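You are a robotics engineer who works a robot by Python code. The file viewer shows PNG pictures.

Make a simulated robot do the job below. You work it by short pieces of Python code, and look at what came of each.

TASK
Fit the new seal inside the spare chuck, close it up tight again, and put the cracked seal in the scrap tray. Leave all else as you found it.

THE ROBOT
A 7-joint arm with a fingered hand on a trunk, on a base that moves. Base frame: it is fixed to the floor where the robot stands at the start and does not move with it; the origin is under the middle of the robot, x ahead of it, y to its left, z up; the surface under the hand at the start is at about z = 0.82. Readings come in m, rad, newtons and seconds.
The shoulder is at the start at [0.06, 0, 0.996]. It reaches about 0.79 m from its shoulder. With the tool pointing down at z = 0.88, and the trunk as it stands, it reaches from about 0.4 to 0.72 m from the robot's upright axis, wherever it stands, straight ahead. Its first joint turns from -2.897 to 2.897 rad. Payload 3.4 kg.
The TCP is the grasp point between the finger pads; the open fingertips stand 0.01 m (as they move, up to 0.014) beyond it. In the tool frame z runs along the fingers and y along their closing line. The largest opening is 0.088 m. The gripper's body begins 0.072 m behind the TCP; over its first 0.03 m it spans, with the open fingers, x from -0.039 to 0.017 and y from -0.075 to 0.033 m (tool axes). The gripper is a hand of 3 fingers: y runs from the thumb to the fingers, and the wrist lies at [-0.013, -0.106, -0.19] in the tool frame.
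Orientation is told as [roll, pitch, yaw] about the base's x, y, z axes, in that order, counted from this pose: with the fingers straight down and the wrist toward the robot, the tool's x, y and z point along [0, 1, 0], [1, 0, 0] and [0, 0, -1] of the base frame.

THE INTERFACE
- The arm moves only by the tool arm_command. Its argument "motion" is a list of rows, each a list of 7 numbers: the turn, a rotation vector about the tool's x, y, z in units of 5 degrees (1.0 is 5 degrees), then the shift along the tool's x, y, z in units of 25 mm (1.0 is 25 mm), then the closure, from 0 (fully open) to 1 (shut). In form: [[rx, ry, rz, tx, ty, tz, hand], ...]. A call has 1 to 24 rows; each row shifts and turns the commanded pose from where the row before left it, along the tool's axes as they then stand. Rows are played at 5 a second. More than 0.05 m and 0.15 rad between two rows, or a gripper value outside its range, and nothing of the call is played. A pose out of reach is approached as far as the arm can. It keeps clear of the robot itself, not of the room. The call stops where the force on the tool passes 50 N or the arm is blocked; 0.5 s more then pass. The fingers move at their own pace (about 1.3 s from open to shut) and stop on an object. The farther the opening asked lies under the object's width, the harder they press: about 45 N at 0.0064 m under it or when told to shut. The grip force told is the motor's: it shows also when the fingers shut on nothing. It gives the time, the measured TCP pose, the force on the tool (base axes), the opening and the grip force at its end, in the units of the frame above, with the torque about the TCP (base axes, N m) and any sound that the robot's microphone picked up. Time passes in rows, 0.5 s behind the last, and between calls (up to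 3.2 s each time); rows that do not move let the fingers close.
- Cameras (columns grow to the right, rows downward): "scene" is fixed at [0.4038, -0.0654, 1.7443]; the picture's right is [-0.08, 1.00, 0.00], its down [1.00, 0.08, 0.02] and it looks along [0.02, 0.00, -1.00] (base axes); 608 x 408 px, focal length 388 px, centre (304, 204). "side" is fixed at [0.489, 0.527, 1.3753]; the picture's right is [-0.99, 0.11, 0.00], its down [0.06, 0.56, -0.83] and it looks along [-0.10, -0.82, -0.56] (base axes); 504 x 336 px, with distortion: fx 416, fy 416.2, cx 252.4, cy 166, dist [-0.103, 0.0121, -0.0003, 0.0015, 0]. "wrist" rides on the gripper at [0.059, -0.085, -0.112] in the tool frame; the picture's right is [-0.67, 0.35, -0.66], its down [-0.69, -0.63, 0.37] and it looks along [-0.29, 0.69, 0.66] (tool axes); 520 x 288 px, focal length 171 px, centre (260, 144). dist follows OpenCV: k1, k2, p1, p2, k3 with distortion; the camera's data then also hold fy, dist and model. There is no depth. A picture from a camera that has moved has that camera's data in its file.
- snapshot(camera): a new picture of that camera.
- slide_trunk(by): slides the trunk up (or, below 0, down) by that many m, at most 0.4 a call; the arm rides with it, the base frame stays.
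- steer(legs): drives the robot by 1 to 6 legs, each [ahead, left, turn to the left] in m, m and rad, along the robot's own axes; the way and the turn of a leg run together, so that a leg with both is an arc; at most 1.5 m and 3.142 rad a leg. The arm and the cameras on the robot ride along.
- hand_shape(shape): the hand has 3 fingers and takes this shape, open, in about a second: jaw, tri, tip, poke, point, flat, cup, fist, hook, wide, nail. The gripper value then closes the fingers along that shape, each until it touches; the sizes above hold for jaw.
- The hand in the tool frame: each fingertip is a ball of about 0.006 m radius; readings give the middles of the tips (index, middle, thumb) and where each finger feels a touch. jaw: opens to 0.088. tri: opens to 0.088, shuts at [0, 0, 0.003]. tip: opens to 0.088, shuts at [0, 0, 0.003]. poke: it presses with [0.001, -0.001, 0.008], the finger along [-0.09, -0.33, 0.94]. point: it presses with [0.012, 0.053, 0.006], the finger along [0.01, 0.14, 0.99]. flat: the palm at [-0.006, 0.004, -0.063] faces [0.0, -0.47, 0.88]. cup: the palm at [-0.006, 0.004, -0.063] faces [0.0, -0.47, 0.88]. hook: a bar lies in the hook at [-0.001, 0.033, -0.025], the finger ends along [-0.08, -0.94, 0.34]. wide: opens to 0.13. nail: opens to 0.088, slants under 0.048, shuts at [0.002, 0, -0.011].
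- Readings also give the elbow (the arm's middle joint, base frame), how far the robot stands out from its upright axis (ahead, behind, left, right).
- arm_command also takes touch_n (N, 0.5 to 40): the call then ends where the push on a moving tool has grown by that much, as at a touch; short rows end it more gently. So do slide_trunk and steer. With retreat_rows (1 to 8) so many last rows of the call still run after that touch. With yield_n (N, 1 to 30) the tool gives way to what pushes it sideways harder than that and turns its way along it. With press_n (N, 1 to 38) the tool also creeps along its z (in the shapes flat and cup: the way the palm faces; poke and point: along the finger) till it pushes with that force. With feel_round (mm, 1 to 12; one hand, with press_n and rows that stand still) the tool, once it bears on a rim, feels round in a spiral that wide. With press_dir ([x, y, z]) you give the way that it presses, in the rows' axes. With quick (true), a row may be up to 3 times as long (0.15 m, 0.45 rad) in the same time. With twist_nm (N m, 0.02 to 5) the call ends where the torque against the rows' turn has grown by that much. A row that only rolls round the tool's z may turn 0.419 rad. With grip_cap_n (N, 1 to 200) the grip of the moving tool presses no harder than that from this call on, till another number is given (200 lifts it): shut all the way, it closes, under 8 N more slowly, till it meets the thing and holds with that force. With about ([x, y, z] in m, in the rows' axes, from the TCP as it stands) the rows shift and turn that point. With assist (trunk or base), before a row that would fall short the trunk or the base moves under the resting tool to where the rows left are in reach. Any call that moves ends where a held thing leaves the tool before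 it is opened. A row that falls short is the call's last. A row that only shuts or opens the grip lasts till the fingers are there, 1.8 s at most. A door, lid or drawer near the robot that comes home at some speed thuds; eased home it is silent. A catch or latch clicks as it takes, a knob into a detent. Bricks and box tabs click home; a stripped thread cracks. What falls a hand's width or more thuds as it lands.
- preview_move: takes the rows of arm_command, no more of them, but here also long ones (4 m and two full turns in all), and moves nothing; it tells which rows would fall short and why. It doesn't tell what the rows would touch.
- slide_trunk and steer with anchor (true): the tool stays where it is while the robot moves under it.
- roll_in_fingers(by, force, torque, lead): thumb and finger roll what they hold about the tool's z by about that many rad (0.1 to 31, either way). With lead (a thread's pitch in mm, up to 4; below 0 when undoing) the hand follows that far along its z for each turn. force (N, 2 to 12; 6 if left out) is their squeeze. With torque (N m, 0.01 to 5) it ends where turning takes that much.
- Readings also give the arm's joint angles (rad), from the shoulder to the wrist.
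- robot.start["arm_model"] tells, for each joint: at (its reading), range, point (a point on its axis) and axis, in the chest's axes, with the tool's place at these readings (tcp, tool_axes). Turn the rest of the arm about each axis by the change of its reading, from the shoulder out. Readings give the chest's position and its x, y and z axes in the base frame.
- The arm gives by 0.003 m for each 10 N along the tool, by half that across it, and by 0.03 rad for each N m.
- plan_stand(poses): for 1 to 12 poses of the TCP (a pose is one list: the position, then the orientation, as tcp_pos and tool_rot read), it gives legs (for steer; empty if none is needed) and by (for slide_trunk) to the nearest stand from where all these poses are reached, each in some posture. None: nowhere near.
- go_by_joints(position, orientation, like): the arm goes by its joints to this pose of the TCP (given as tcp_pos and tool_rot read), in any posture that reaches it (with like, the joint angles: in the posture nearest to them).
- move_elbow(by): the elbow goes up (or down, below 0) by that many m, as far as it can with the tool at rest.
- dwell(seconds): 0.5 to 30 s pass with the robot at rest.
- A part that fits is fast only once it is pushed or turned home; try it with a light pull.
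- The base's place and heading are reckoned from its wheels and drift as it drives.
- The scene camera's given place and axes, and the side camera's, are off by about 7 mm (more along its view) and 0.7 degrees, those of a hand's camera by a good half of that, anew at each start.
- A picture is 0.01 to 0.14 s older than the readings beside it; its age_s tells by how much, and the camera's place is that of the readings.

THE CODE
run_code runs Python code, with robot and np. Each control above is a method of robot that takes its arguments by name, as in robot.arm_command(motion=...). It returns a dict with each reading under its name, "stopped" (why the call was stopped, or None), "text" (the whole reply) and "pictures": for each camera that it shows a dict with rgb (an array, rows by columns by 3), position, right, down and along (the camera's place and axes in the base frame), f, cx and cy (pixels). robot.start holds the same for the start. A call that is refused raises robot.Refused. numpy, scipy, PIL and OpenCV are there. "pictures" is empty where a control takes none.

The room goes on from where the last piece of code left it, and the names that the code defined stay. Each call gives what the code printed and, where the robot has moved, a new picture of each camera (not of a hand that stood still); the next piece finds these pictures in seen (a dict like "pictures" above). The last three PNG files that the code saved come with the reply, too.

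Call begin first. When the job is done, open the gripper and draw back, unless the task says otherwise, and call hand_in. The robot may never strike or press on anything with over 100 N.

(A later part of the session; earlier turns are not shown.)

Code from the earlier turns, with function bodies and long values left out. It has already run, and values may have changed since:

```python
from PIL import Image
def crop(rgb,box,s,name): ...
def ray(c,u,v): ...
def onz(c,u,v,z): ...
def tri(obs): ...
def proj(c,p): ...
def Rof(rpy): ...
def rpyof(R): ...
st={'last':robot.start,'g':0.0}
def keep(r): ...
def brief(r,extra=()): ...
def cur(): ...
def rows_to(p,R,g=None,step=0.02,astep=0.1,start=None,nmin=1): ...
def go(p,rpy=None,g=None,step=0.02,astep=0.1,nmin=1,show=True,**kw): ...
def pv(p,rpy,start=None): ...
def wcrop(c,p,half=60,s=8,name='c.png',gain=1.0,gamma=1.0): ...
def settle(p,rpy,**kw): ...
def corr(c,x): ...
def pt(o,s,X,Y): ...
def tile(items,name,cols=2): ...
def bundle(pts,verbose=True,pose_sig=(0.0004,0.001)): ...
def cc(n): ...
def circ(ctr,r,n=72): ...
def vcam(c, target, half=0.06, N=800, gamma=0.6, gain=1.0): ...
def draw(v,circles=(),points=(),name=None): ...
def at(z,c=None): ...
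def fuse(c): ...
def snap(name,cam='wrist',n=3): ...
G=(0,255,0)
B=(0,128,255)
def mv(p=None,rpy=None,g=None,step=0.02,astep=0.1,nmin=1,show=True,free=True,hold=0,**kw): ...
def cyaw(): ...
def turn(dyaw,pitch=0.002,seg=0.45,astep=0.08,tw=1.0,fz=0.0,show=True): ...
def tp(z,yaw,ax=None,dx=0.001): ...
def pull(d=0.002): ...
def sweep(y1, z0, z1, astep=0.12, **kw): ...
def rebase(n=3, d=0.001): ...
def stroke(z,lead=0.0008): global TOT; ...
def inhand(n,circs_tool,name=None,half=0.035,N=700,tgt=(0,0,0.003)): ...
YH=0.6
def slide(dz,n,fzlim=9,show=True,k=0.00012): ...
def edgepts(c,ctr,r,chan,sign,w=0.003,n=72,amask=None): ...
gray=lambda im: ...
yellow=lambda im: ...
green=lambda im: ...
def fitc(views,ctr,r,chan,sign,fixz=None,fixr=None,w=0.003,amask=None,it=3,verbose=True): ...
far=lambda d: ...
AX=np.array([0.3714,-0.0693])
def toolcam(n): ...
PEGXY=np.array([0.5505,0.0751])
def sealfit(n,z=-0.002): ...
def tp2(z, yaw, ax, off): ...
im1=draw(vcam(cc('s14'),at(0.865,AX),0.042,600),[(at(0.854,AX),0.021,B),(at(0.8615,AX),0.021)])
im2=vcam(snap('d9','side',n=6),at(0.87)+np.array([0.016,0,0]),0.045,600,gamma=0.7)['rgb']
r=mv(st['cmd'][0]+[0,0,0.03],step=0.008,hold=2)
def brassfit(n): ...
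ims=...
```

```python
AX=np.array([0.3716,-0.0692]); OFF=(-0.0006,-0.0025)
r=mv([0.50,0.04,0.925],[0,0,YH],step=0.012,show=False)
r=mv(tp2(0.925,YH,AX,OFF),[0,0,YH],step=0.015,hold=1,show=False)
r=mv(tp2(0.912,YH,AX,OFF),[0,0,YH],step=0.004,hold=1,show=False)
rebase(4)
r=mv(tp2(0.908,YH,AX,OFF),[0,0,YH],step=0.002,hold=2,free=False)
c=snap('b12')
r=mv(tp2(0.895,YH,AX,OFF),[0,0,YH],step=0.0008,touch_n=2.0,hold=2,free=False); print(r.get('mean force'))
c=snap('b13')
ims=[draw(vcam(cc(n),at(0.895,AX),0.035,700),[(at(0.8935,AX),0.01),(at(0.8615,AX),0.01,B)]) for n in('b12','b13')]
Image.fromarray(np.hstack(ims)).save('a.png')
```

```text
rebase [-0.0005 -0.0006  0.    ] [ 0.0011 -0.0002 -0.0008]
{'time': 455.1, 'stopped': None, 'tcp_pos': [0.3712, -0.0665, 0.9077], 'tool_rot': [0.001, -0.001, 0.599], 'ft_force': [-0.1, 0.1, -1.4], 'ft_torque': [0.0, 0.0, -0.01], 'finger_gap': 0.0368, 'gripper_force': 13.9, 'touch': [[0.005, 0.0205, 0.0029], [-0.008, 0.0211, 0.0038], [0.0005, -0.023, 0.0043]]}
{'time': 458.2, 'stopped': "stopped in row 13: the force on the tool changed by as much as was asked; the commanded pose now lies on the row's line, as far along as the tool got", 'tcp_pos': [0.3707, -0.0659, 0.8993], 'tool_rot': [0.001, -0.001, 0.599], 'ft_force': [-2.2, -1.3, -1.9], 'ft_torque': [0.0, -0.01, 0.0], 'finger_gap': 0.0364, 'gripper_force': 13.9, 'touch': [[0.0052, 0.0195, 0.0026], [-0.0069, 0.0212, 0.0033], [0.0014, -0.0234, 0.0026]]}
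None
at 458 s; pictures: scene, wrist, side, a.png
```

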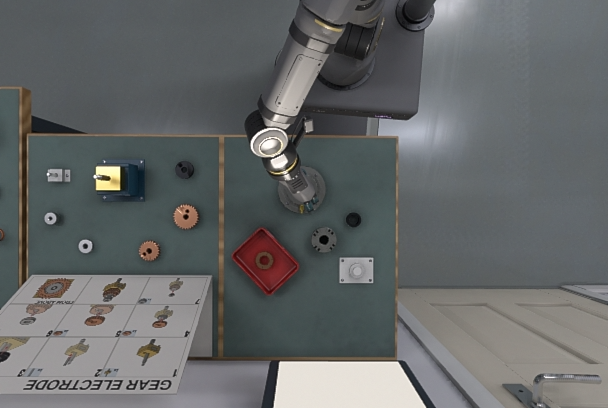

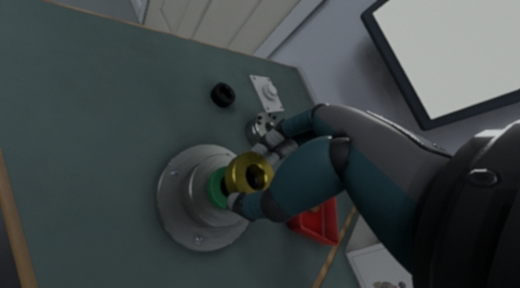

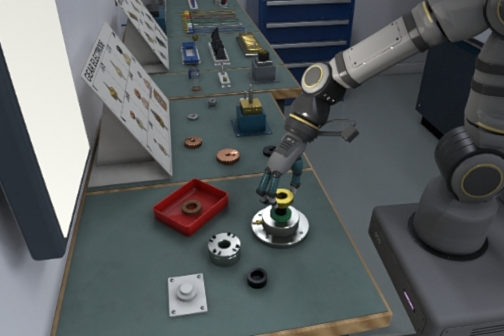

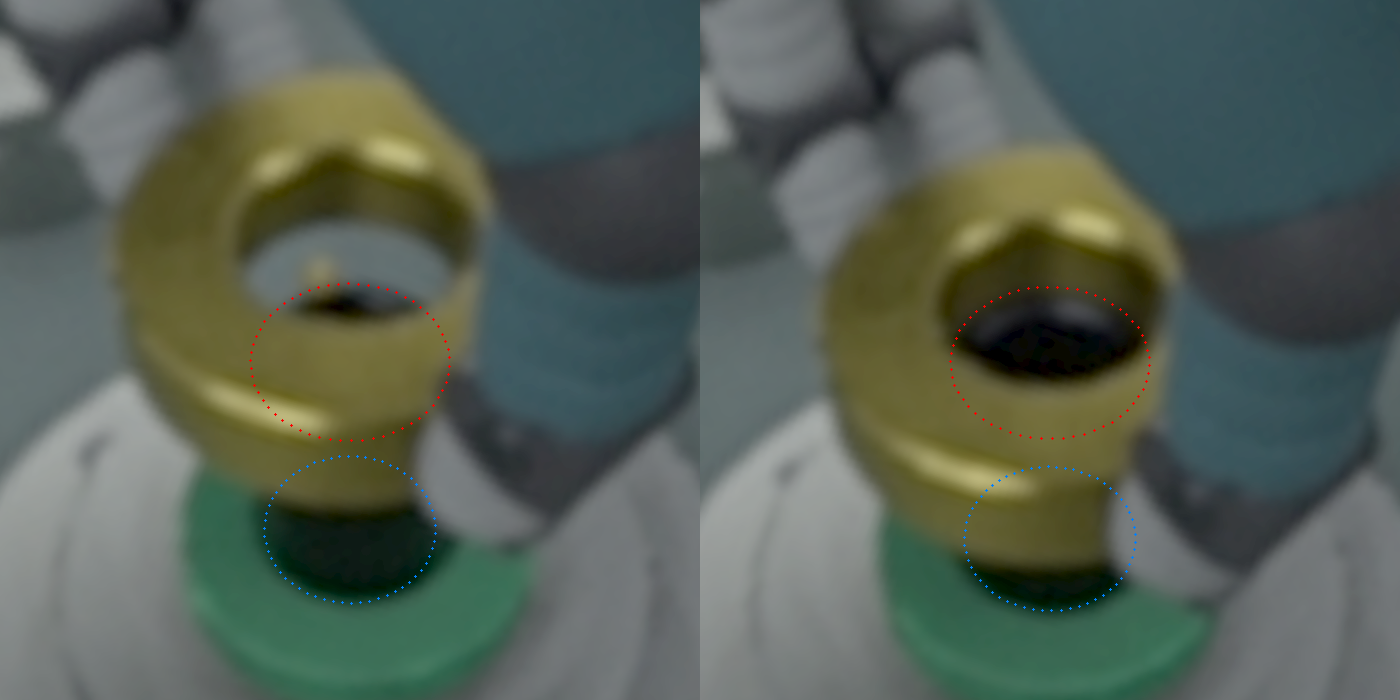

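```python
r=mv(hold=3,free=False); print(r.get('mean force'))
r=slide(-0.0015,4,fzlim=3.0,k=0.0002)
if abs(r['mean force'][2])<3: r=slide(-0.004,4,fzlim=3.0,k=0.0002)
if abs(r['mean force'][2])<3:
    r=mv(st['cmd'][0]+[0,0,-0.010],step=0.001,touch_n=4,free=False)
    r=mv(st['cmd'][0]+[0,0,-0.0007],hold=3,free=False); print(r.get('mean force'))
c=snap('b14')
ims=[draw(vcam(cc(n),at(0.87,AX),0.042,700),[(at(0.8935,AX),0.01),(at(0.854,AX),0.021,B),(at(0.8745,AX),0.022)]) for n in('b4','b14')]
Image.fromarray(np.hstack(ims)).save('a.png')
```

```text
{'time': 459.2, 'stopped': None, 'tcp_pos': [0.3707, -0.0655, 0.8994], 'tool_rot': [0.001, -0.001, 0.599], 'ft_force': [-2.3, -1.7, -1.7], 'ft_torque': [-0.02, -0.02, 0.01], 'finger_gap': 0.0358, 'gripper_force': 14.6, 'touch': [[0.004, 0.02, 0.003], [-0.0081, 0.022, 0.0033], [-0.0002, -0.0221, 0.0024]]}
[-1.57, -0.87, -1.48]
[ 0.3704 -0.0661  0.8978] [0.3701, -0.0674, 0.8992] [-1.54, -0.05, -0.7] [0.0, -0.01, -0.04] 0.0358 None
[ 0.3701 -0.0661  0.8963] [0.3709, -0.0664, 0.8977] [-0.49, 0.16, -0.69] [0.03, 0.02, 0.02] 0.0358 None
[ 0.37   -0.0661  0.8948] [0.3702, -0.0663, 0.8956] [-1.01, 0.73, -0.86] [0.01, 0.04, -0.01] 0.0358 None
[ 0.3698 -0.0659  0.8933] [0.3703, -0.0658, 0.893] [-2.06, -0.72, -0.4] [0.0, 0.02, -0.06] 0.0358 None
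[ 0.3694 -0.066   0.8893] [0.3709, -0.0655, 0.889] [-1.58, -0.93, -0.47] [-0.05, 0.0, -0.04] 0.0361 None
[ 0.3691 -0.0662  0.8853] [0.3697, -0.0654, 0.8861] [0.38, -0.1, -1.26] [0.0, 0.0, -0.02] 0.0359 None
[ 0.3691 -0.0663  0.8813] [0.3701, -0.0661, 0.8818] [0.58, -0.06, -1.39] [0.0, -0.03, -0.04] 0.036 None
[ 0.3692 -0.0663  0.8773] [0.3707, -0.0663, 0.8776] [0.9, -0.21, -0.85] [-0.01, 0.02, 0.01] 0.0363 None
{'time': 471.2, 'stopped': "stopped in row 9: the force on the tool changed by as much as was asked; the commanded pose now lies on the row's line, as far along as the tool got", 'tcp_pos': [0.3694, -0.0653, 0.8726], 'tool_rot': [0.001, -0.001, 0.599], 'ft_force': [-0.6, 0.9, 0.2], 'ft_torque': [0.0, 0.02, 0.02], 'finger_gap': 0.0362, 'gripper_force': 14.0, 'touch': [[0.0038, 0.0214, 0.0042], [-0.0089, 0.0204, 0.0029], [0.0, -0.0229, 0.0019]]}
{'time': 472.2, 'stopped': None, 'tcp_pos': [0.3695, -0.0658, 0.8726], 'tool_rot': [0.003, 0.0, 0.597], 'ft_force': [-0.2, -0.3, 1.6], 'ft_torque': [0.03, 0.01, 0.01], 'finger_gap': 0.0362, 'gripper_force': 13.9, 'touch': [[0.0037, 0.0208, 0.0042], [-0.0083, 0.021, 0.0026], [-0.0002, -0.0232, 0.0016]]}
[0.25, -0.19, 1.83]
at 472 s; pictures: scene, wrist, side, a.png
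```

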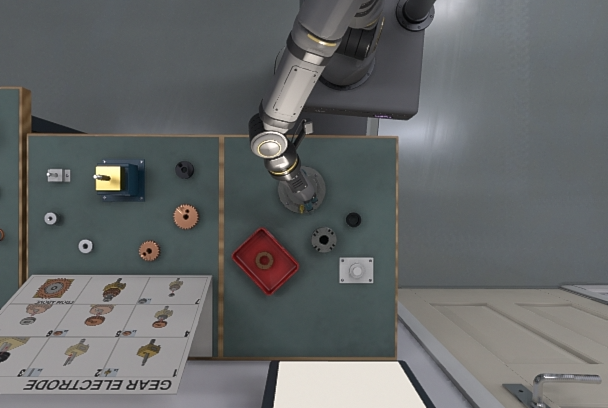

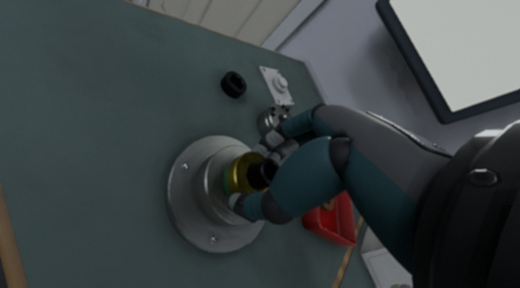

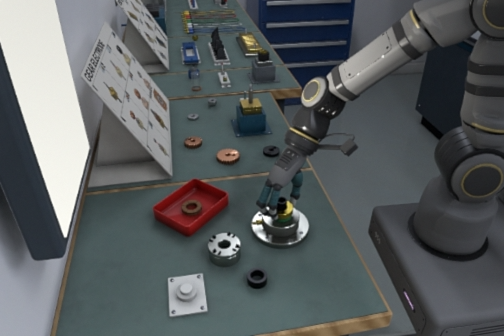

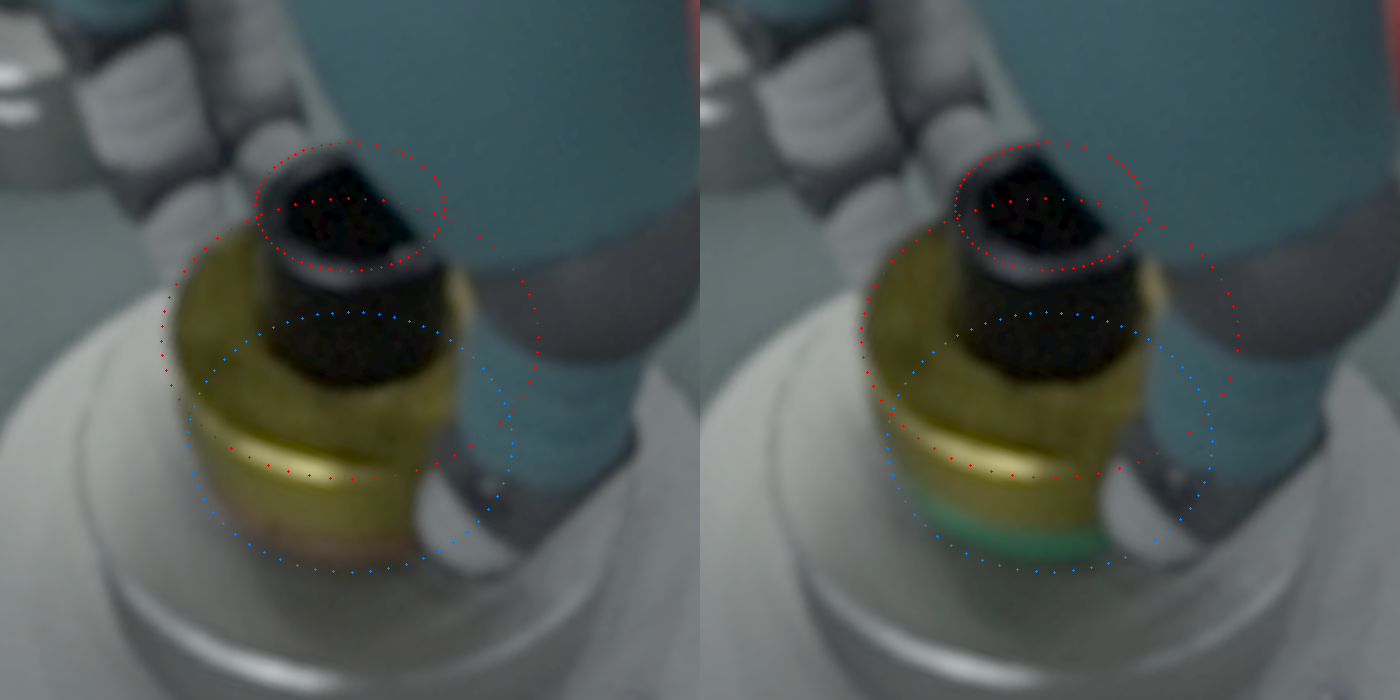

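```python
r=mv(g=0.25,hold=3,free=False)
r=mv(st['cmd'][0]+[0,0,0.045],step=0.008,hold=2)
c=snap('b15')
HD=np.array([0.4826,-0.0103])
r=mv([0.46,-0.025,0.92],[0,0,YH],g=0.1,show=False)
r=mv(tp(0.89,YH,HD,0.002),[0,0,YH],step=0.01,hold=2)
c=snap('h10')
r=mv(tp(0.872,YH,HD,0.002),[0,0,YH],step=0.006,show=False)
rebase(4)
c=snap('h11')
for n in('h8','h9','h10','h11'): x=fitc([n],at(0.8505,HD),0.012,gray,1,fixz=0.8505,w=0.003,amask=lambda d:d>0.0)
ims=[draw(vcam(cc('b15'),at(0.87,AX),0.042,600),[(at(0.8745,AX),0.022)])]+[draw(vcam(cc(n),at(0.845,HD),0.042,600),[(at(0.8505,HD),0.0115),(at(0.8505,HD),0.029,G),(at(0.8195,HD),0.029,B)]) for n in('h9','h10','h11')]
Image.fromarray(np.vstack([np.hstack(ims[:2]),np.hstack(ims[2:])])).save('a.png')
```

```text
{'time': 474.2, 'stopped': None, 'tcp_pos': [0.3702, -0.0662, 0.8714], 'tool_rot': [0.003, 0.002, 0.597], 'ft_force': [-0.7, -0.1, 0.3], 'ft_torque': [0.0, 0.01, -0.02], 'finger_gap': 0.0634, 'gripper_force': 0.1}
{'time': 475.9, 'stopped': None, 'tcp_pos': [0.3701, -0.0657, 0.9177], 'tool_rot': [0.001, 0.001, 0.596], 'ft_force': [-0.2, -0.4, 0.1], 'ft_torque': [0.0, 0.0, 0.0], 'finger_gap': 0.0634, 'gripper_force': 0.1}
{'time': 478.8, 'stopped': None, 'tcp_pos': [0.4833, -0.0105, 0.8887], 'tool_rot': [0.002, 0.006, 0.605], 'ft_force': [-0.4, 0.4, 0.1], 'ft_torque': [0.01, -0.02, 0.03], 'finger_gap': 0.0767, 'gripper_force': 0.1}
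rebase [ 0.0003 -0.0013 -0.0009] [ 0.0016 -0.0038 -0.0024]
['h8'] [ 0.4844 -0.0097  0.8505  0.0117] n 30 med 0.01 mm
['h9'] [ 0.4829 -0.0098  0.8505  0.011 ] n 34 med 0.02 mm
['h10'] [ 0.4835 -0.0096  0.8505  0.0109] n 36 med 0.02 mm
['h11'] [ 0.4829 -0.0101  0.8505  0.0112] n 34 med 0.12 mm
at 483 s; pictures: scene, wrist, side, a.png
```

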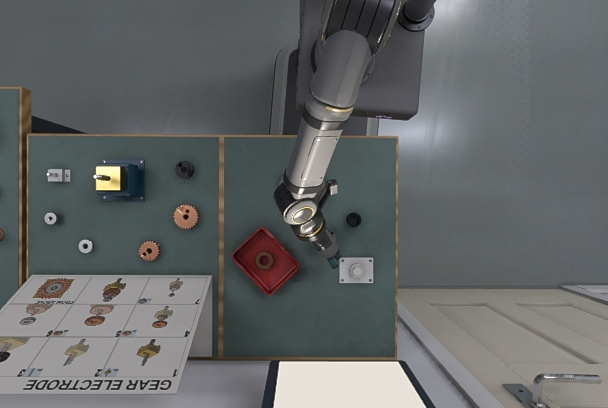

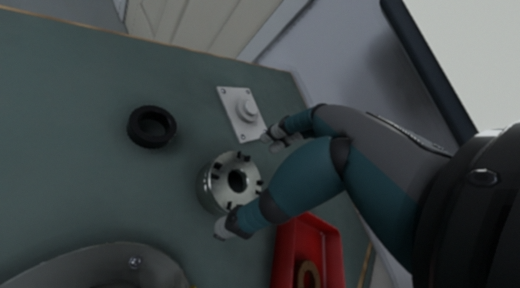

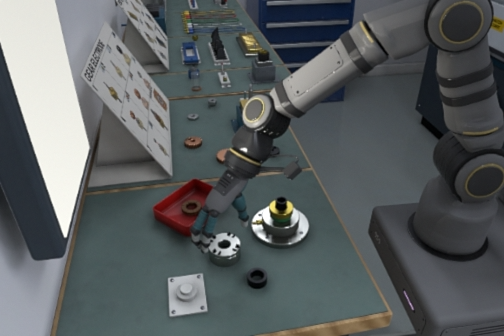

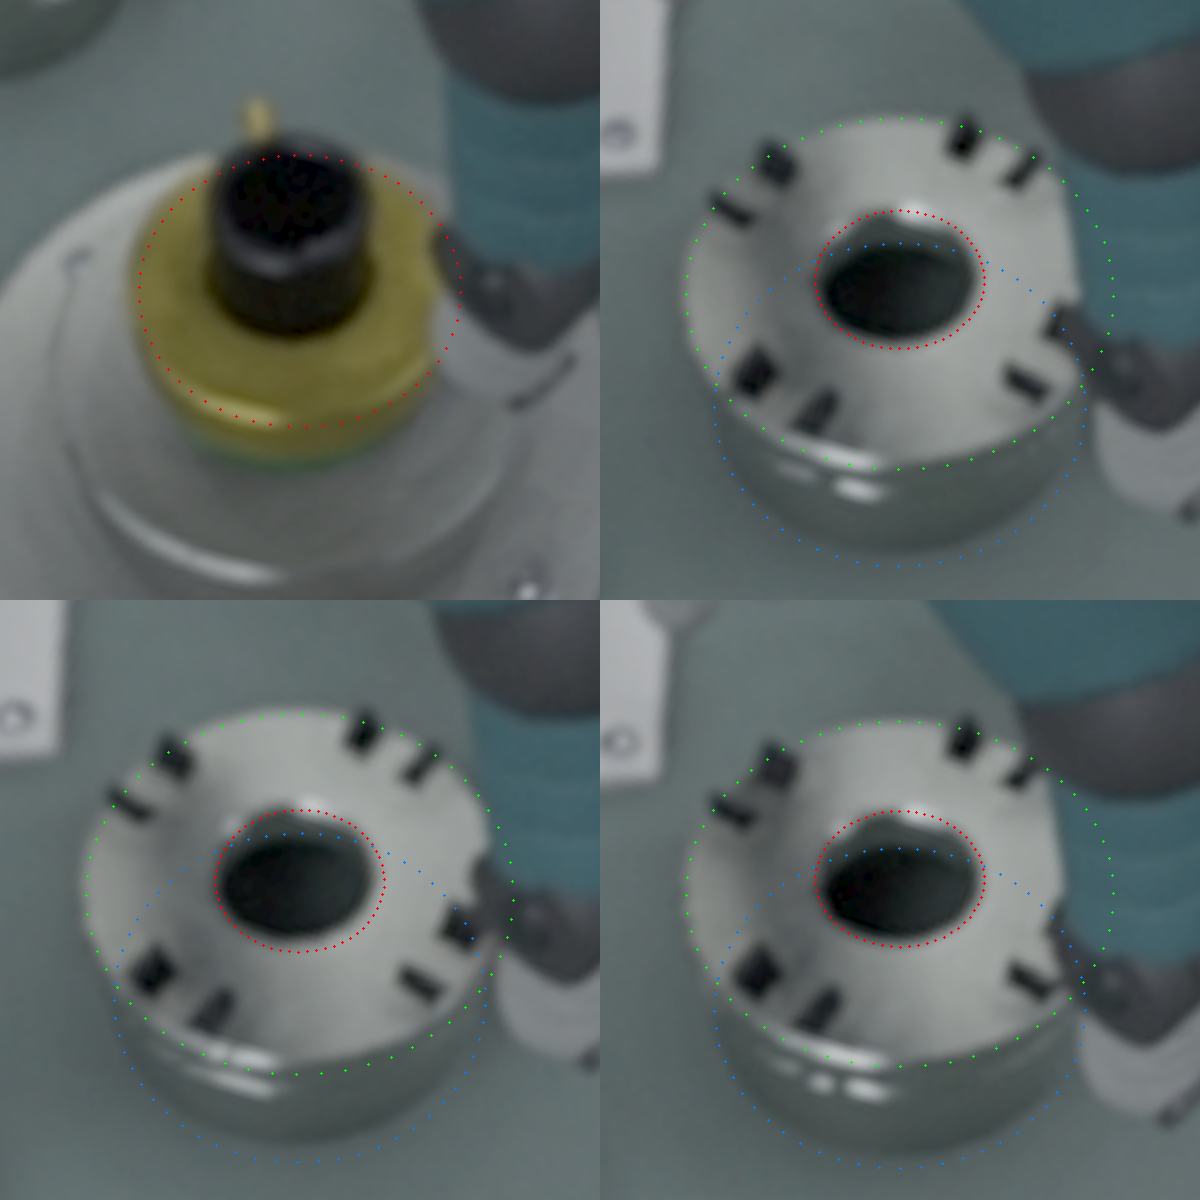

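```python
HD=np.array([0.4830,-0.0099])
r=mv(tp2(0.841,YH,HD,(0.001,-0.0015)),[0,0,YH],step=0.004,touch_n=3,hold=1)
r=mv(g=1.0,grip_cap_n=20,hold=6,free=False); print(r['fingertips'],r.get('mean force'))
r=mv(st['cmd'][0]+[0,0,0.01],step=0.002,hold=2,free=False)
r=mv(st['cmd'][0]+[0,0,0.05],step=0.008,hold=2)
c=snap('h12')
for n in('h4','h5','h6','h7','h12'):
    x=fitc([toolcam(n)],[0.001,-0.002,0.0105],0.0115,gray,1,fixz=0.0105,w=0.003,amask=lambda d:d>0.0)
    x=fitc([toolcam(n)],[0.001,-0.002,0.0105],0.029,gray,-1,fixz=0.0105,fixr=0.029,w=0.003)
ims=[draw(vcam(toolcam(n),[0,0,0],0.042,600),[([0.0015,-0.002,0.0105],0.011),([0.0015,-0.002,0.0105],0.029),([0.0015,-0.002,-0.0195],0.029,G)]) for n in('h5','h6','h7','h12')]
Image.fromarray(np.vstack([np.hstack(ims[:2]),np.hstack(ims[2:])])).save('a.png')
```

```text
{'time': 484.8, 'stopped': None, 'tcp_pos': [0.4802, -0.0087, 0.8416], 'tool_rot': [0.002, 0.005, 0.598], 'ft_force': [-0.3, 0.0, -0.2], 'ft_torque': [-0.01, 0.0, 0.02], 'finger_gap': 0.0767, 'gripper_force': 0.0}
{'time': 487.3, 'stopped': None, 'tcp_pos': [0.4802, -0.0088, 0.8415], 'tool_rot': [0.002, 0.005, 0.599], 'ft_force': [-0.5, 2.4, 1.4], 'ft_torque': [-0.01, 0.02, 0.0], 'finger_gap': 0.0476, 'gripper_force': 19.5, 'touch': [[0.0045, 0.0301, 0.0035], [-0.009, 0.0303, 0.0028], [-0.0008, -0.0271, 0.0027]]}
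[[0.0066, 0.0318, 0.0028], [-0.0103, 0.0328, 0.0041], [0.0001, -0.0313, 0.0036]] [-0.02, 0.74, 0.31]
{'time': 489.0, 'stopped': None, 'tcp_pos': [0.4792, -0.0088, 0.8512], 'tool_rot': [0.001, 0.008, 0.606], 'ft_force': [0.4, -0.6, -2.9], 'ft_torque': [0.01, 0.04, 0.03], 'finger_gap': 0.0475, 'gripper_force': 20.4, 'touch': [[0.0051, 0.0308, 0.0028], [-0.0088, 0.0289, 0.0032], [-0.0006, -0.0278, 0.0029]]}
{'time': 491.1, 'stopped': None, 'tcp_pos': [0.4819, -0.0079, 0.9018], 'tool_rot': [0.001, 0.004, 0.606], 'ft_force': [-0.2, 0.1, -2.9], 'ft_torque': [0.0, -0.01, -0.01], 'finger_gap': 0.0475, 'gripper_force': 19.9, 'touch': [[0.0051, 0.0297, 0.0028], [-0.0074, 0.0297, 0.0027], [-0.0003, -0.0266, 0.003]]}
 [ 0.0024 -0.0009  0.0105  0.0118] n 36 med 0.14 mm
 [ 0.0013 -0.0008  0.0105  0.029 ] n 49 med 0.45 mm
 [ 0.0017 -0.0008  0.0105  0.0112] n 30 med 0.11 mm
 [ 0.0008 -0.0007  0.0105  0.029 ] n 38 med 0.16 mm
 [0.0006 0.0006 0.0105 0.0103] n 22 med 0.1 mm
 [ 0.0011 -0.0004  0.0105  0.029 ] n 40 med 0.43 mm
 [ 0.0021 -0.0004  0.0105  0.0113] n 31 med 0.02 mm
 [ 0.001  -0.0003  0.0105  0.029 ] n 52 med 0.52 mm
 [-0.0008 -0.0011  0.0105  0.0108] n 23 med 0.07 mm
 [0.0027 0.0028 0.0105 0.029 ] n 41 med 1.05 mm
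at 491 s; pictures: scene, wrist, side, a.png
```

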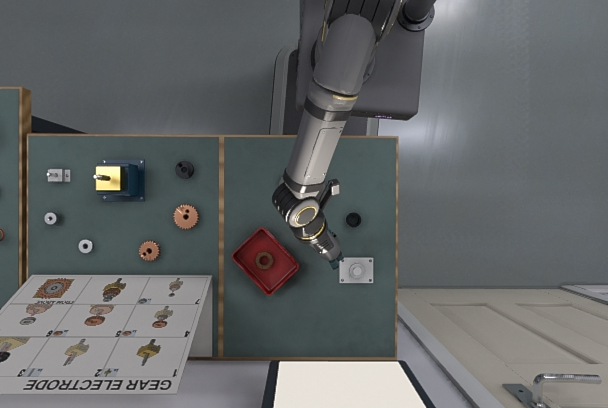

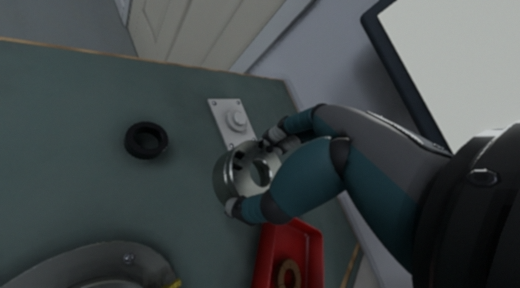

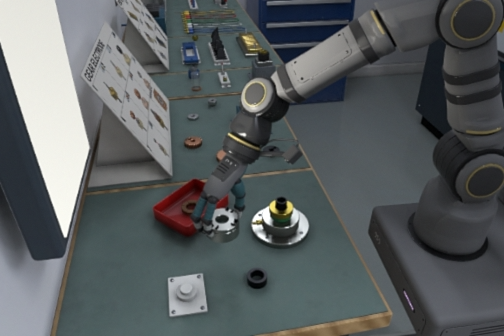

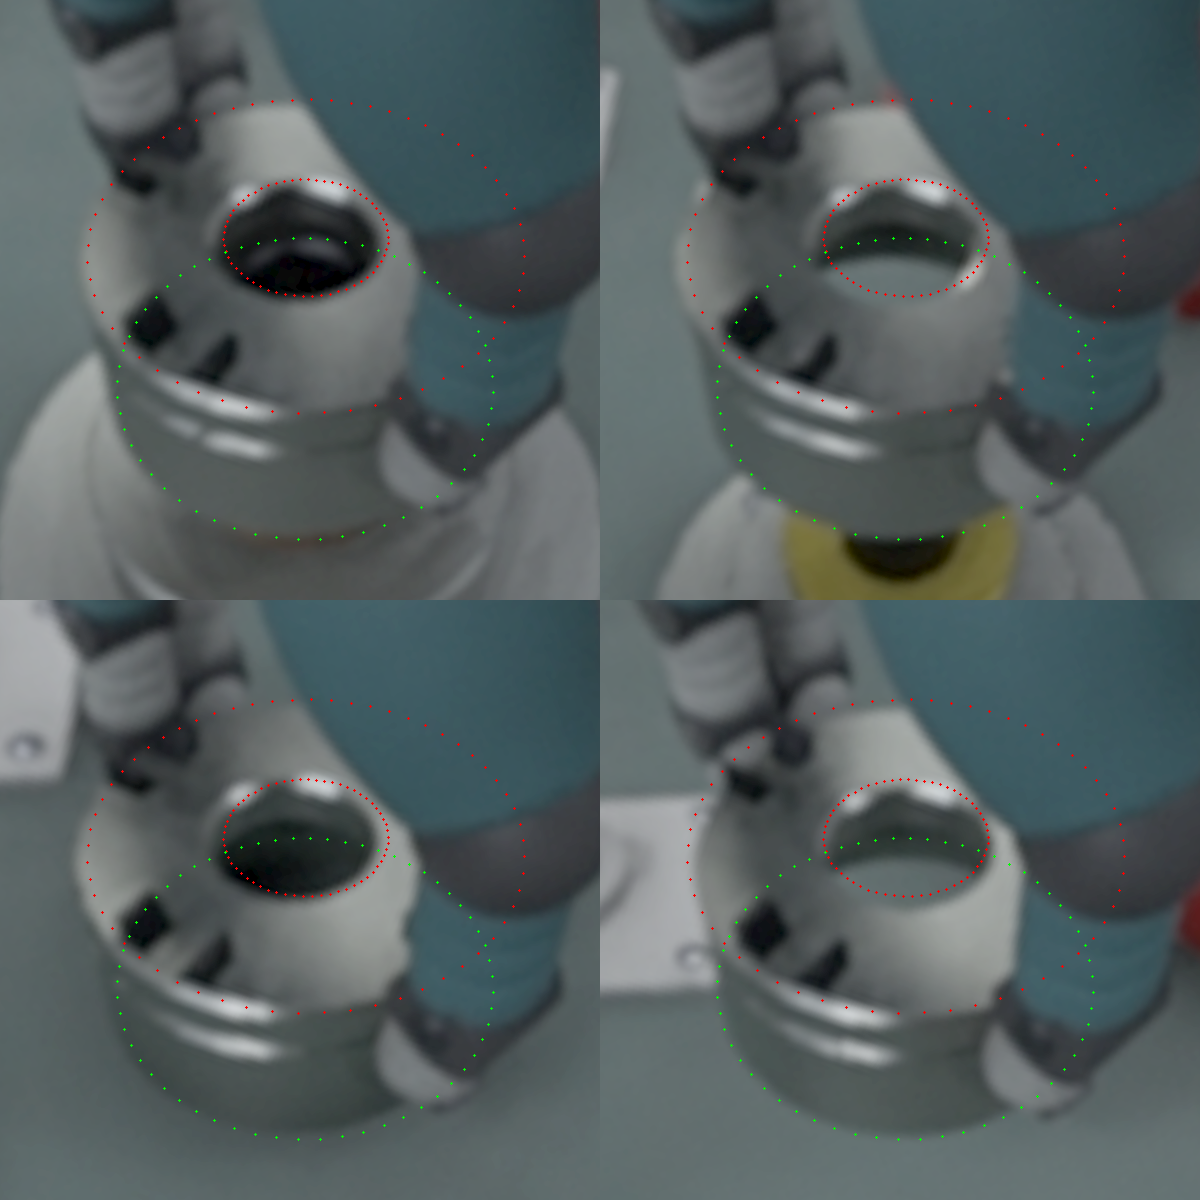

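```python
AX=np.array([0.3714,-0.0690]); OFF=(0.0003,-0.0022)
r=mv([0.47,-0.015,0.94],[0,0,YH],step=0.012,show=False)
r=mv(tp2(0.94,YH,AX,OFF),[0,0,YH],step=0.012,hold=1,show=False)
r=mv(tp2(0.922,YH,AX,OFF),[0,0,YH],step=0.004,hold=1,show=False)
rebase(5)
r=mv(tp2(0.902,YH,AX,OFF),[0,0,YH],step=0.002,touch_n=2.5,hold=2,free=False)
c=snap('h13')
if not r['stopped']: r=mv(tp2(0.884,YH,AX,OFF),[0,0,YH],step=0.001,touch_n=2.5,hold=2,free=False); print(r.get('mean force'))
c=snap('h14')
ims=[draw(vcam(cc(n),at(0.89,AX),0.045,700),[(at(0.8935,AX),0.01),(at(0.854,AX),0.035,B)]) for n in('h13','h14')]
Image.fromarray(np.hstack(ims)).save('a.png')
```

```text
rebase [-0.0004 -0.0001  0.0007] [-0.0016  0.0038 -0.0032]
{'time': 501.7, 'stopped': None, 'tcp_pos': [0.3687, -0.0673, 0.9023], 'tool_rot': [-0.002, 0.0, 0.606], 'ft_force': [0.3, 0.1, -3.7], 'ft_torque': [-0.01, -0.02, 0.03], 'finger_gap': 0.0468, 'gripper_force': 20.0, 'touch': [[0.0038, 0.0278, 0.0034], [-0.0076, 0.0291, 0.0027], [0.0005, -0.0265, 0.0036]]}
{'time': 503.9, 'stopped': "stopped in row 8: the force on the tool changed by as much as was asked; the commanded pose now lies on the row's line, as far along as the tool got", 'tcp_pos': [0.3697, -0.0677, 0.8964], 'tool_rot': [-0.002, 0.0, 0.606], 'ft_force': [-0.1, -0.1, -1.1], 'ft_torque': [-0.02, 0.01, 0.03], 'finger_gap': 0.0472, 'gripper_force': 19.7, 'touch': [[0.0041, 0.0287, 0.0026], [-0.0083, 0.0286, 0.0031], [0.0006, -0.0272, 0.0029]]}
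None
at 504 s; pictures: scene, wrist, side, a.png
```

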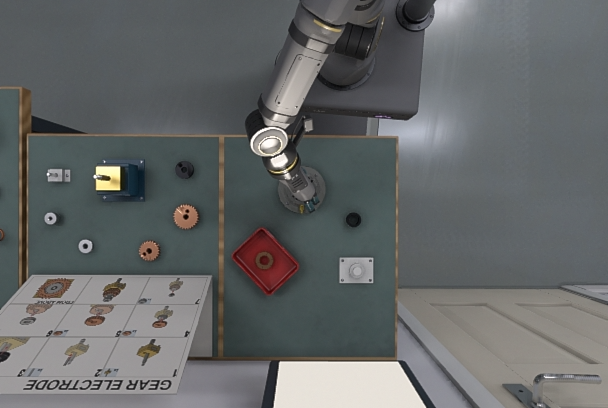

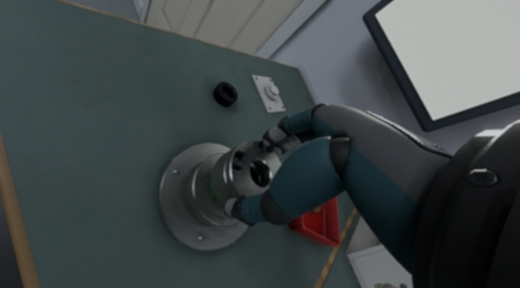

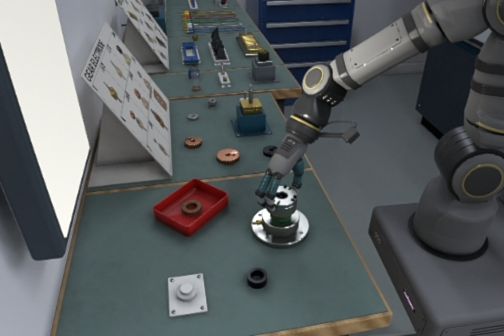

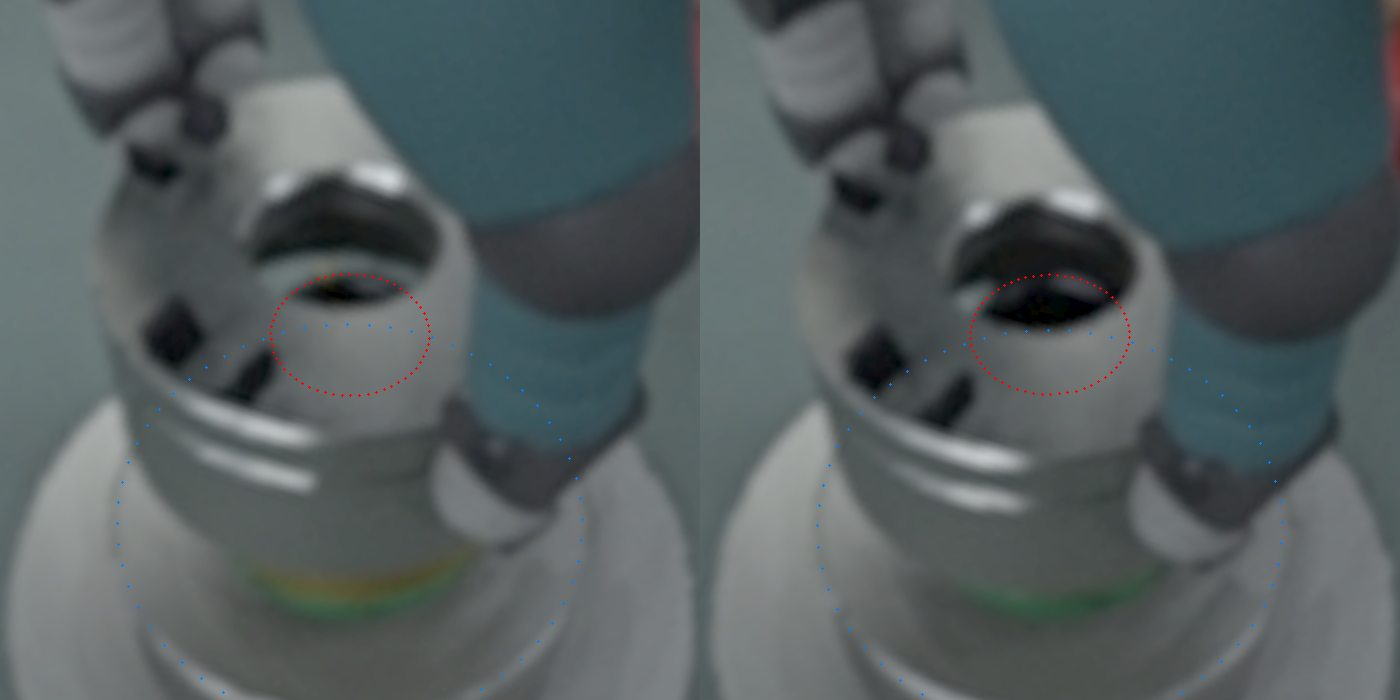

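```python
def ft(n=6):
    F=[];T=[]
    for i in range(n):
        r=keep(robot.dwell(seconds=0.5)); F.append(r.get('mean force') or r['ft_force']); T.append(r['ft_torque'])
    return np.mean(F,0),np.mean(T,0)
r=mv(st['cmd'][0]+[0,0,-0.0015],step=0.0005,hold=3,free=False)
F1,T1=ft(8); print(F1,T1)
r=mv(st['cmd'][0]+[0,0,0.0035],step=0.001,hold=3,free=False)
F0,T0=ft(8); print(F0,T0)
dF=F1-F0;dT=T1-T0; print(dF,dT,'contact xy',-dT[1]/dF[2],dT[0]/dF[2])
```

```text
{'time': 505.1, 'stopped': None, 'tcp_pos': [0.3702, -0.0678, 0.8961], 'tool_rot': [-0.002, 0.002, 0.606], 'ft_force': [-0.4, 0.6, -0.6], 'ft_torque': [-0.04, 0.07, -0.01], 'finger_gap': 0.0476, 'gripper_force': 20.7, 'touch': [[0.0041, 0.0289, 0.0034], [-0.0075, 0.028, 0.0034], [-0.0004, -0.0279, 0.0029]]}
[-0.7812  0.6763  0.27  ] [-0.045   0.065  -0.0125]
{'time': 510.6, 'stopped': None, 'tcp_pos': [0.3698, -0.067, 0.8989], 'tool_rot': [-0.002, 0.0, 0.606], 'ft_force': [-0.2, -0.8, -2.8], 'ft_torque': [-0.02, -0.01, -0.01], 'finger_gap': 0.0476, 'gripper_force': 19.6, 'touch': [[0.0042, 0.0293, 0.0023], [-0.0083, 0.0282, 0.0038], [-0.0002, -0.0281, 0.0025]]}
[ 0.175  -0.0312 -2.995 ] [ 0.005   0.0125 -0.01  ]
[-0.9563  0.7075  3.265 ] [-0.05    0.0525 -0.0025] contact xy -0.016079632465543645 -0.015313935681470136
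at 515 s; pictures: scene, wrist, side
```

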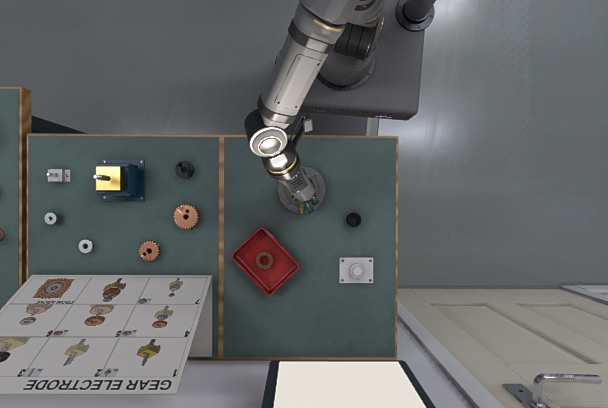

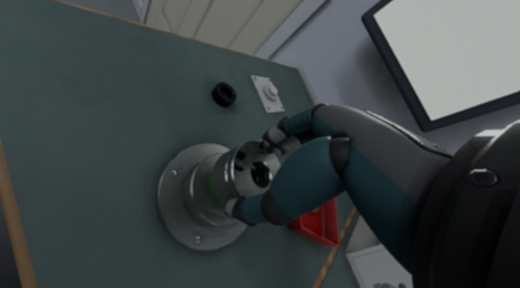

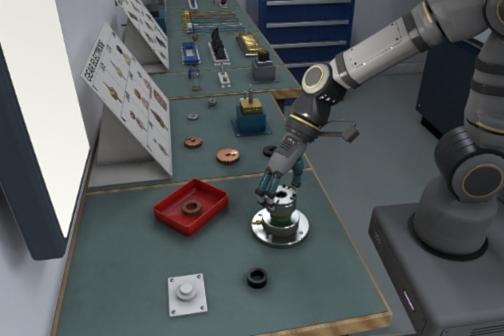

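```python
r=mv(st['cmd'][0]+[-0.00065,-0.001,0],hold=2,free=False)
r=mv(st['cmd'][0]+[0,0,-0.013],step=0.001,touch_n=3,hold=2,free=False); print(r.get('mean force'))
c=snap('h15')
draw(vcam(cc('h15'),at(0.89,AX),0.045,700),[(at(0.8935,AX),0.01),(at(0.854,AX),0.035,B)],name='a.png');
```

```text
{'time': 515.5, 'stopped': None, 'tcp_pos': [0.3689, -0.068, 0.8985], 'tool_rot': [-0.002, 0.0, 0.606], 'ft_force': [-0.6, -0.7, -2.5], 'ft_torque': [0.02, -0.03, -0.02], 'finger_gap': 0.0474, 'gripper_force': 19.9, 'touch': [[0.0044, 0.0284, 0.003], [-0.0087, 0.0295, 0.0038], [0.0005, -0.0276, 0.0035]]}
{'time': 518.4, 'stopped': "stopped in row 12: the force on the tool changed by as much as was asked; the commanded pose now lies on the row's line, as far along as the tool got", 'tcp_pos': [0.3697, -0.0688, 0.8903], 'tool_rot': [-0.001, 0.0, 0.606], 'ft_force': [-1.1, 0.5, -2.2], 'ft_torque': [0.05, -0.01, 0.0], 'finger_gap': 0.0473, 'gripper_force': 19.6, 'touch': [[0.0042, 0.0295, 0.0029], [-0.0082, 0.0291, 0.005], [-0.0003, -0.0275, 0.0029]]}
None
at 518 s; pictures: scene, wrist, side, a.png
```

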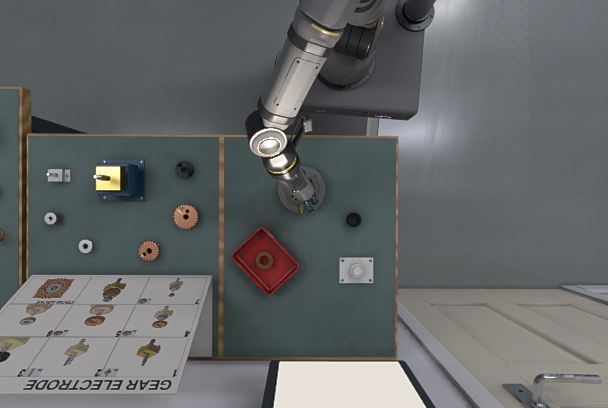

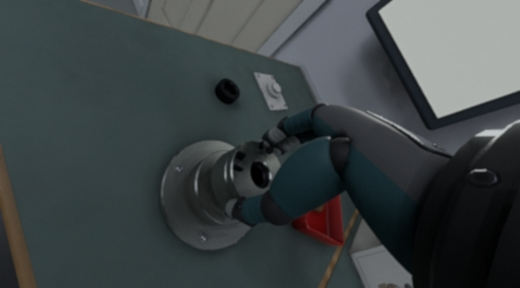

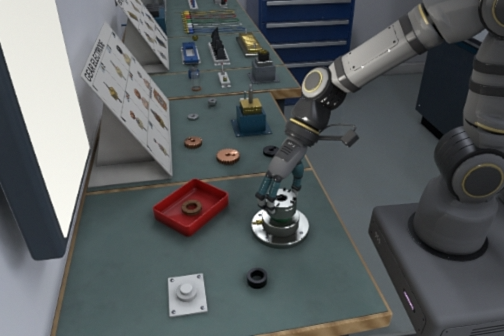

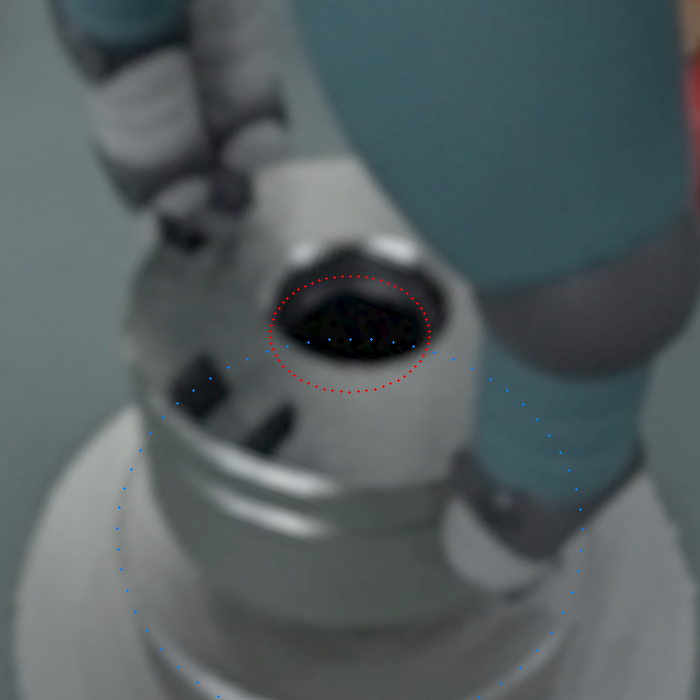

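```python
r=mv(hold=3,free=False,show=False); print(r.get('mean force'))
for i in range(6):
    r=slide(-0.001,1,fzlim=20,k=0.0002)
    if r['mean force'][2]>2.0: break
if r['mean force'][2]>2.0:
    F1,T1=ft(8); print(F1-F0,T1-T0)
c=snap('h16')
draw(vcam(cc('h16'),at(0.89,AX),0.045,700),[(at(0.8935,AX),0.01),(at(0.854,AX),0.035,B)],name='a.png');
```

```text
[-1.41, -0.73, -3.46]
[ 0.3694 -0.0689  0.8893] [0.3685, -0.068, 0.8901] [-0.2, 0.45, -2.97] [0.02, 0.0, -0.01] 0.0469 None
[ 0.3694 -0.0689  0.8883] [0.3696, -0.067, 0.889] [0.06, -0.37, -2.72] [0.04, 0.01, 0.02] 0.0468 None
[ 0.3694 -0.0689  0.8873] [0.3696, -0.068, 0.8858] [-0.44, -0.76, -2.46] [-0.01, 0.07, 0.01] 0.0469 None
[ 0.3693 -0.0691  0.8863] [0.3697, -0.0698, 0.886] [-0.14, 0.14, -3.1] [0.01, -0.03, 0.01] 0.0469 None
[ 0.3693 -0.0691  0.8853] [0.3677, -0.068, 0.8849] [0.32, 1.66, -2.18] [0.0, -0.03, 0.02] 0.0469 None
[ 0.3693 -0.0687  0.8843] [0.369, -0.0681, 0.8847] [-0.33, 0.31, -2.78] [0.01, 0.03, 0.0] 0.0469 None
at 525 s; pictures: scene, wrist, side, a.png
```

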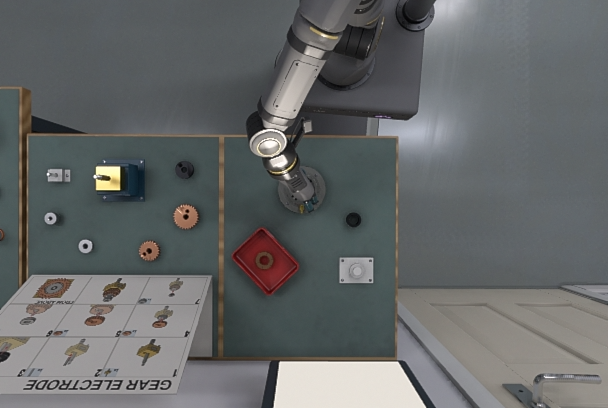

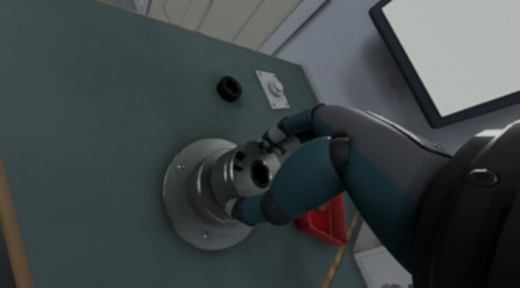

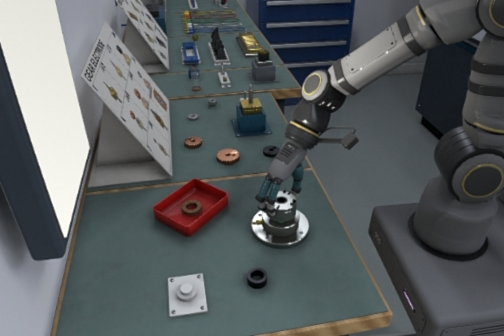

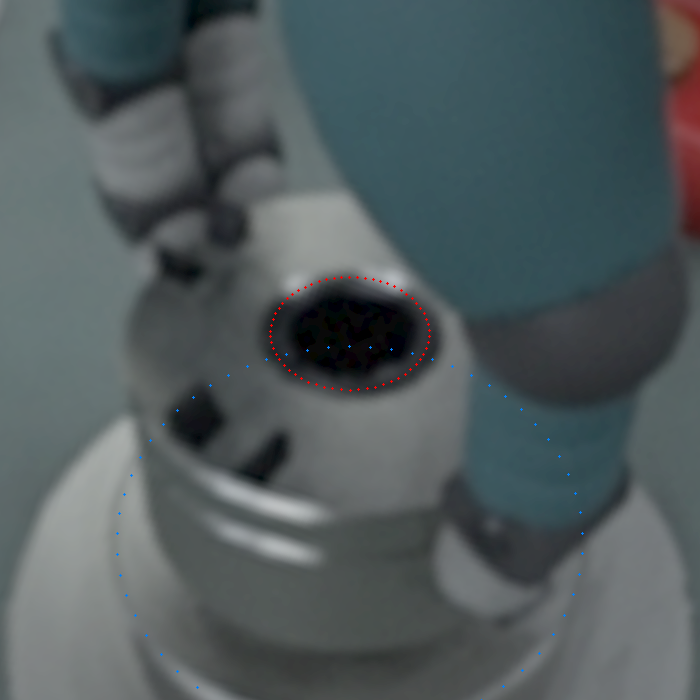

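```python
for i in range(8):
    r=slide(-0.002 if st['cmd'][0][2]>0.877 else -0.001,1,fzlim=20,k=0.0002)
    if r['mean force'][2]>2.0: break
c=snap('h17')
ims=[draw(vcam(cc(n),at(0.875,AX),0.05,700),[(at(0.8935,AX),0.01),(at(0.884,AX),0.029,G),(at(0.854,AX),0.035,B)]) for n in('h4','h17')]
Image.fromarray(np.hstack(ims)).save('a.png')
```

```text
[ 0.3693 -0.0687  0.8823] [0.3687, -0.069, 0.8829] [-0.86, 0.52, -2.62] [-0.01, -0.01, 0.02] 0.0469 None
[ 0.3691 -0.0686  0.8803] [0.3691, -0.067, 0.8808] [0.12, -0.18, -2.62] [0.02, 0.04, -0.02] 0.0469 None
[ 0.3691 -0.0686  0.8783] [0.3684, -0.0683, 0.8798] [-0.01, 0.19, -2.8] [0.0, 0.02, 0.01] 0.0465 None
[ 0.3691 -0.0686  0.8763] [0.3697, -0.0683, 0.8763] [-0.61, -0.02, -2.14] [0.01, -0.01, 0.02] 0.0465 None
[ 0.369  -0.0686  0.8753] [0.3694, -0.0688, 0.8758] [-0.06, 0.55, -1.04] [-0.04, -0.02, -0.02] 0.0465 None
[ 0.369  -0.0684  0.8743] [0.3687, -0.068, 0.8752] [1.09, -0.27, -0.05] [-0.05, 0.0, 0.03] 0.0465 None
[ 0.3692 -0.0685  0.8733] [0.369, -0.0678, 0.8749] [-1.05, -1.06, 2.81] [-0.03, 0.01, -0.02] 0.0465 None
at 532 s; pictures: scene, wrist, side, a.png
```

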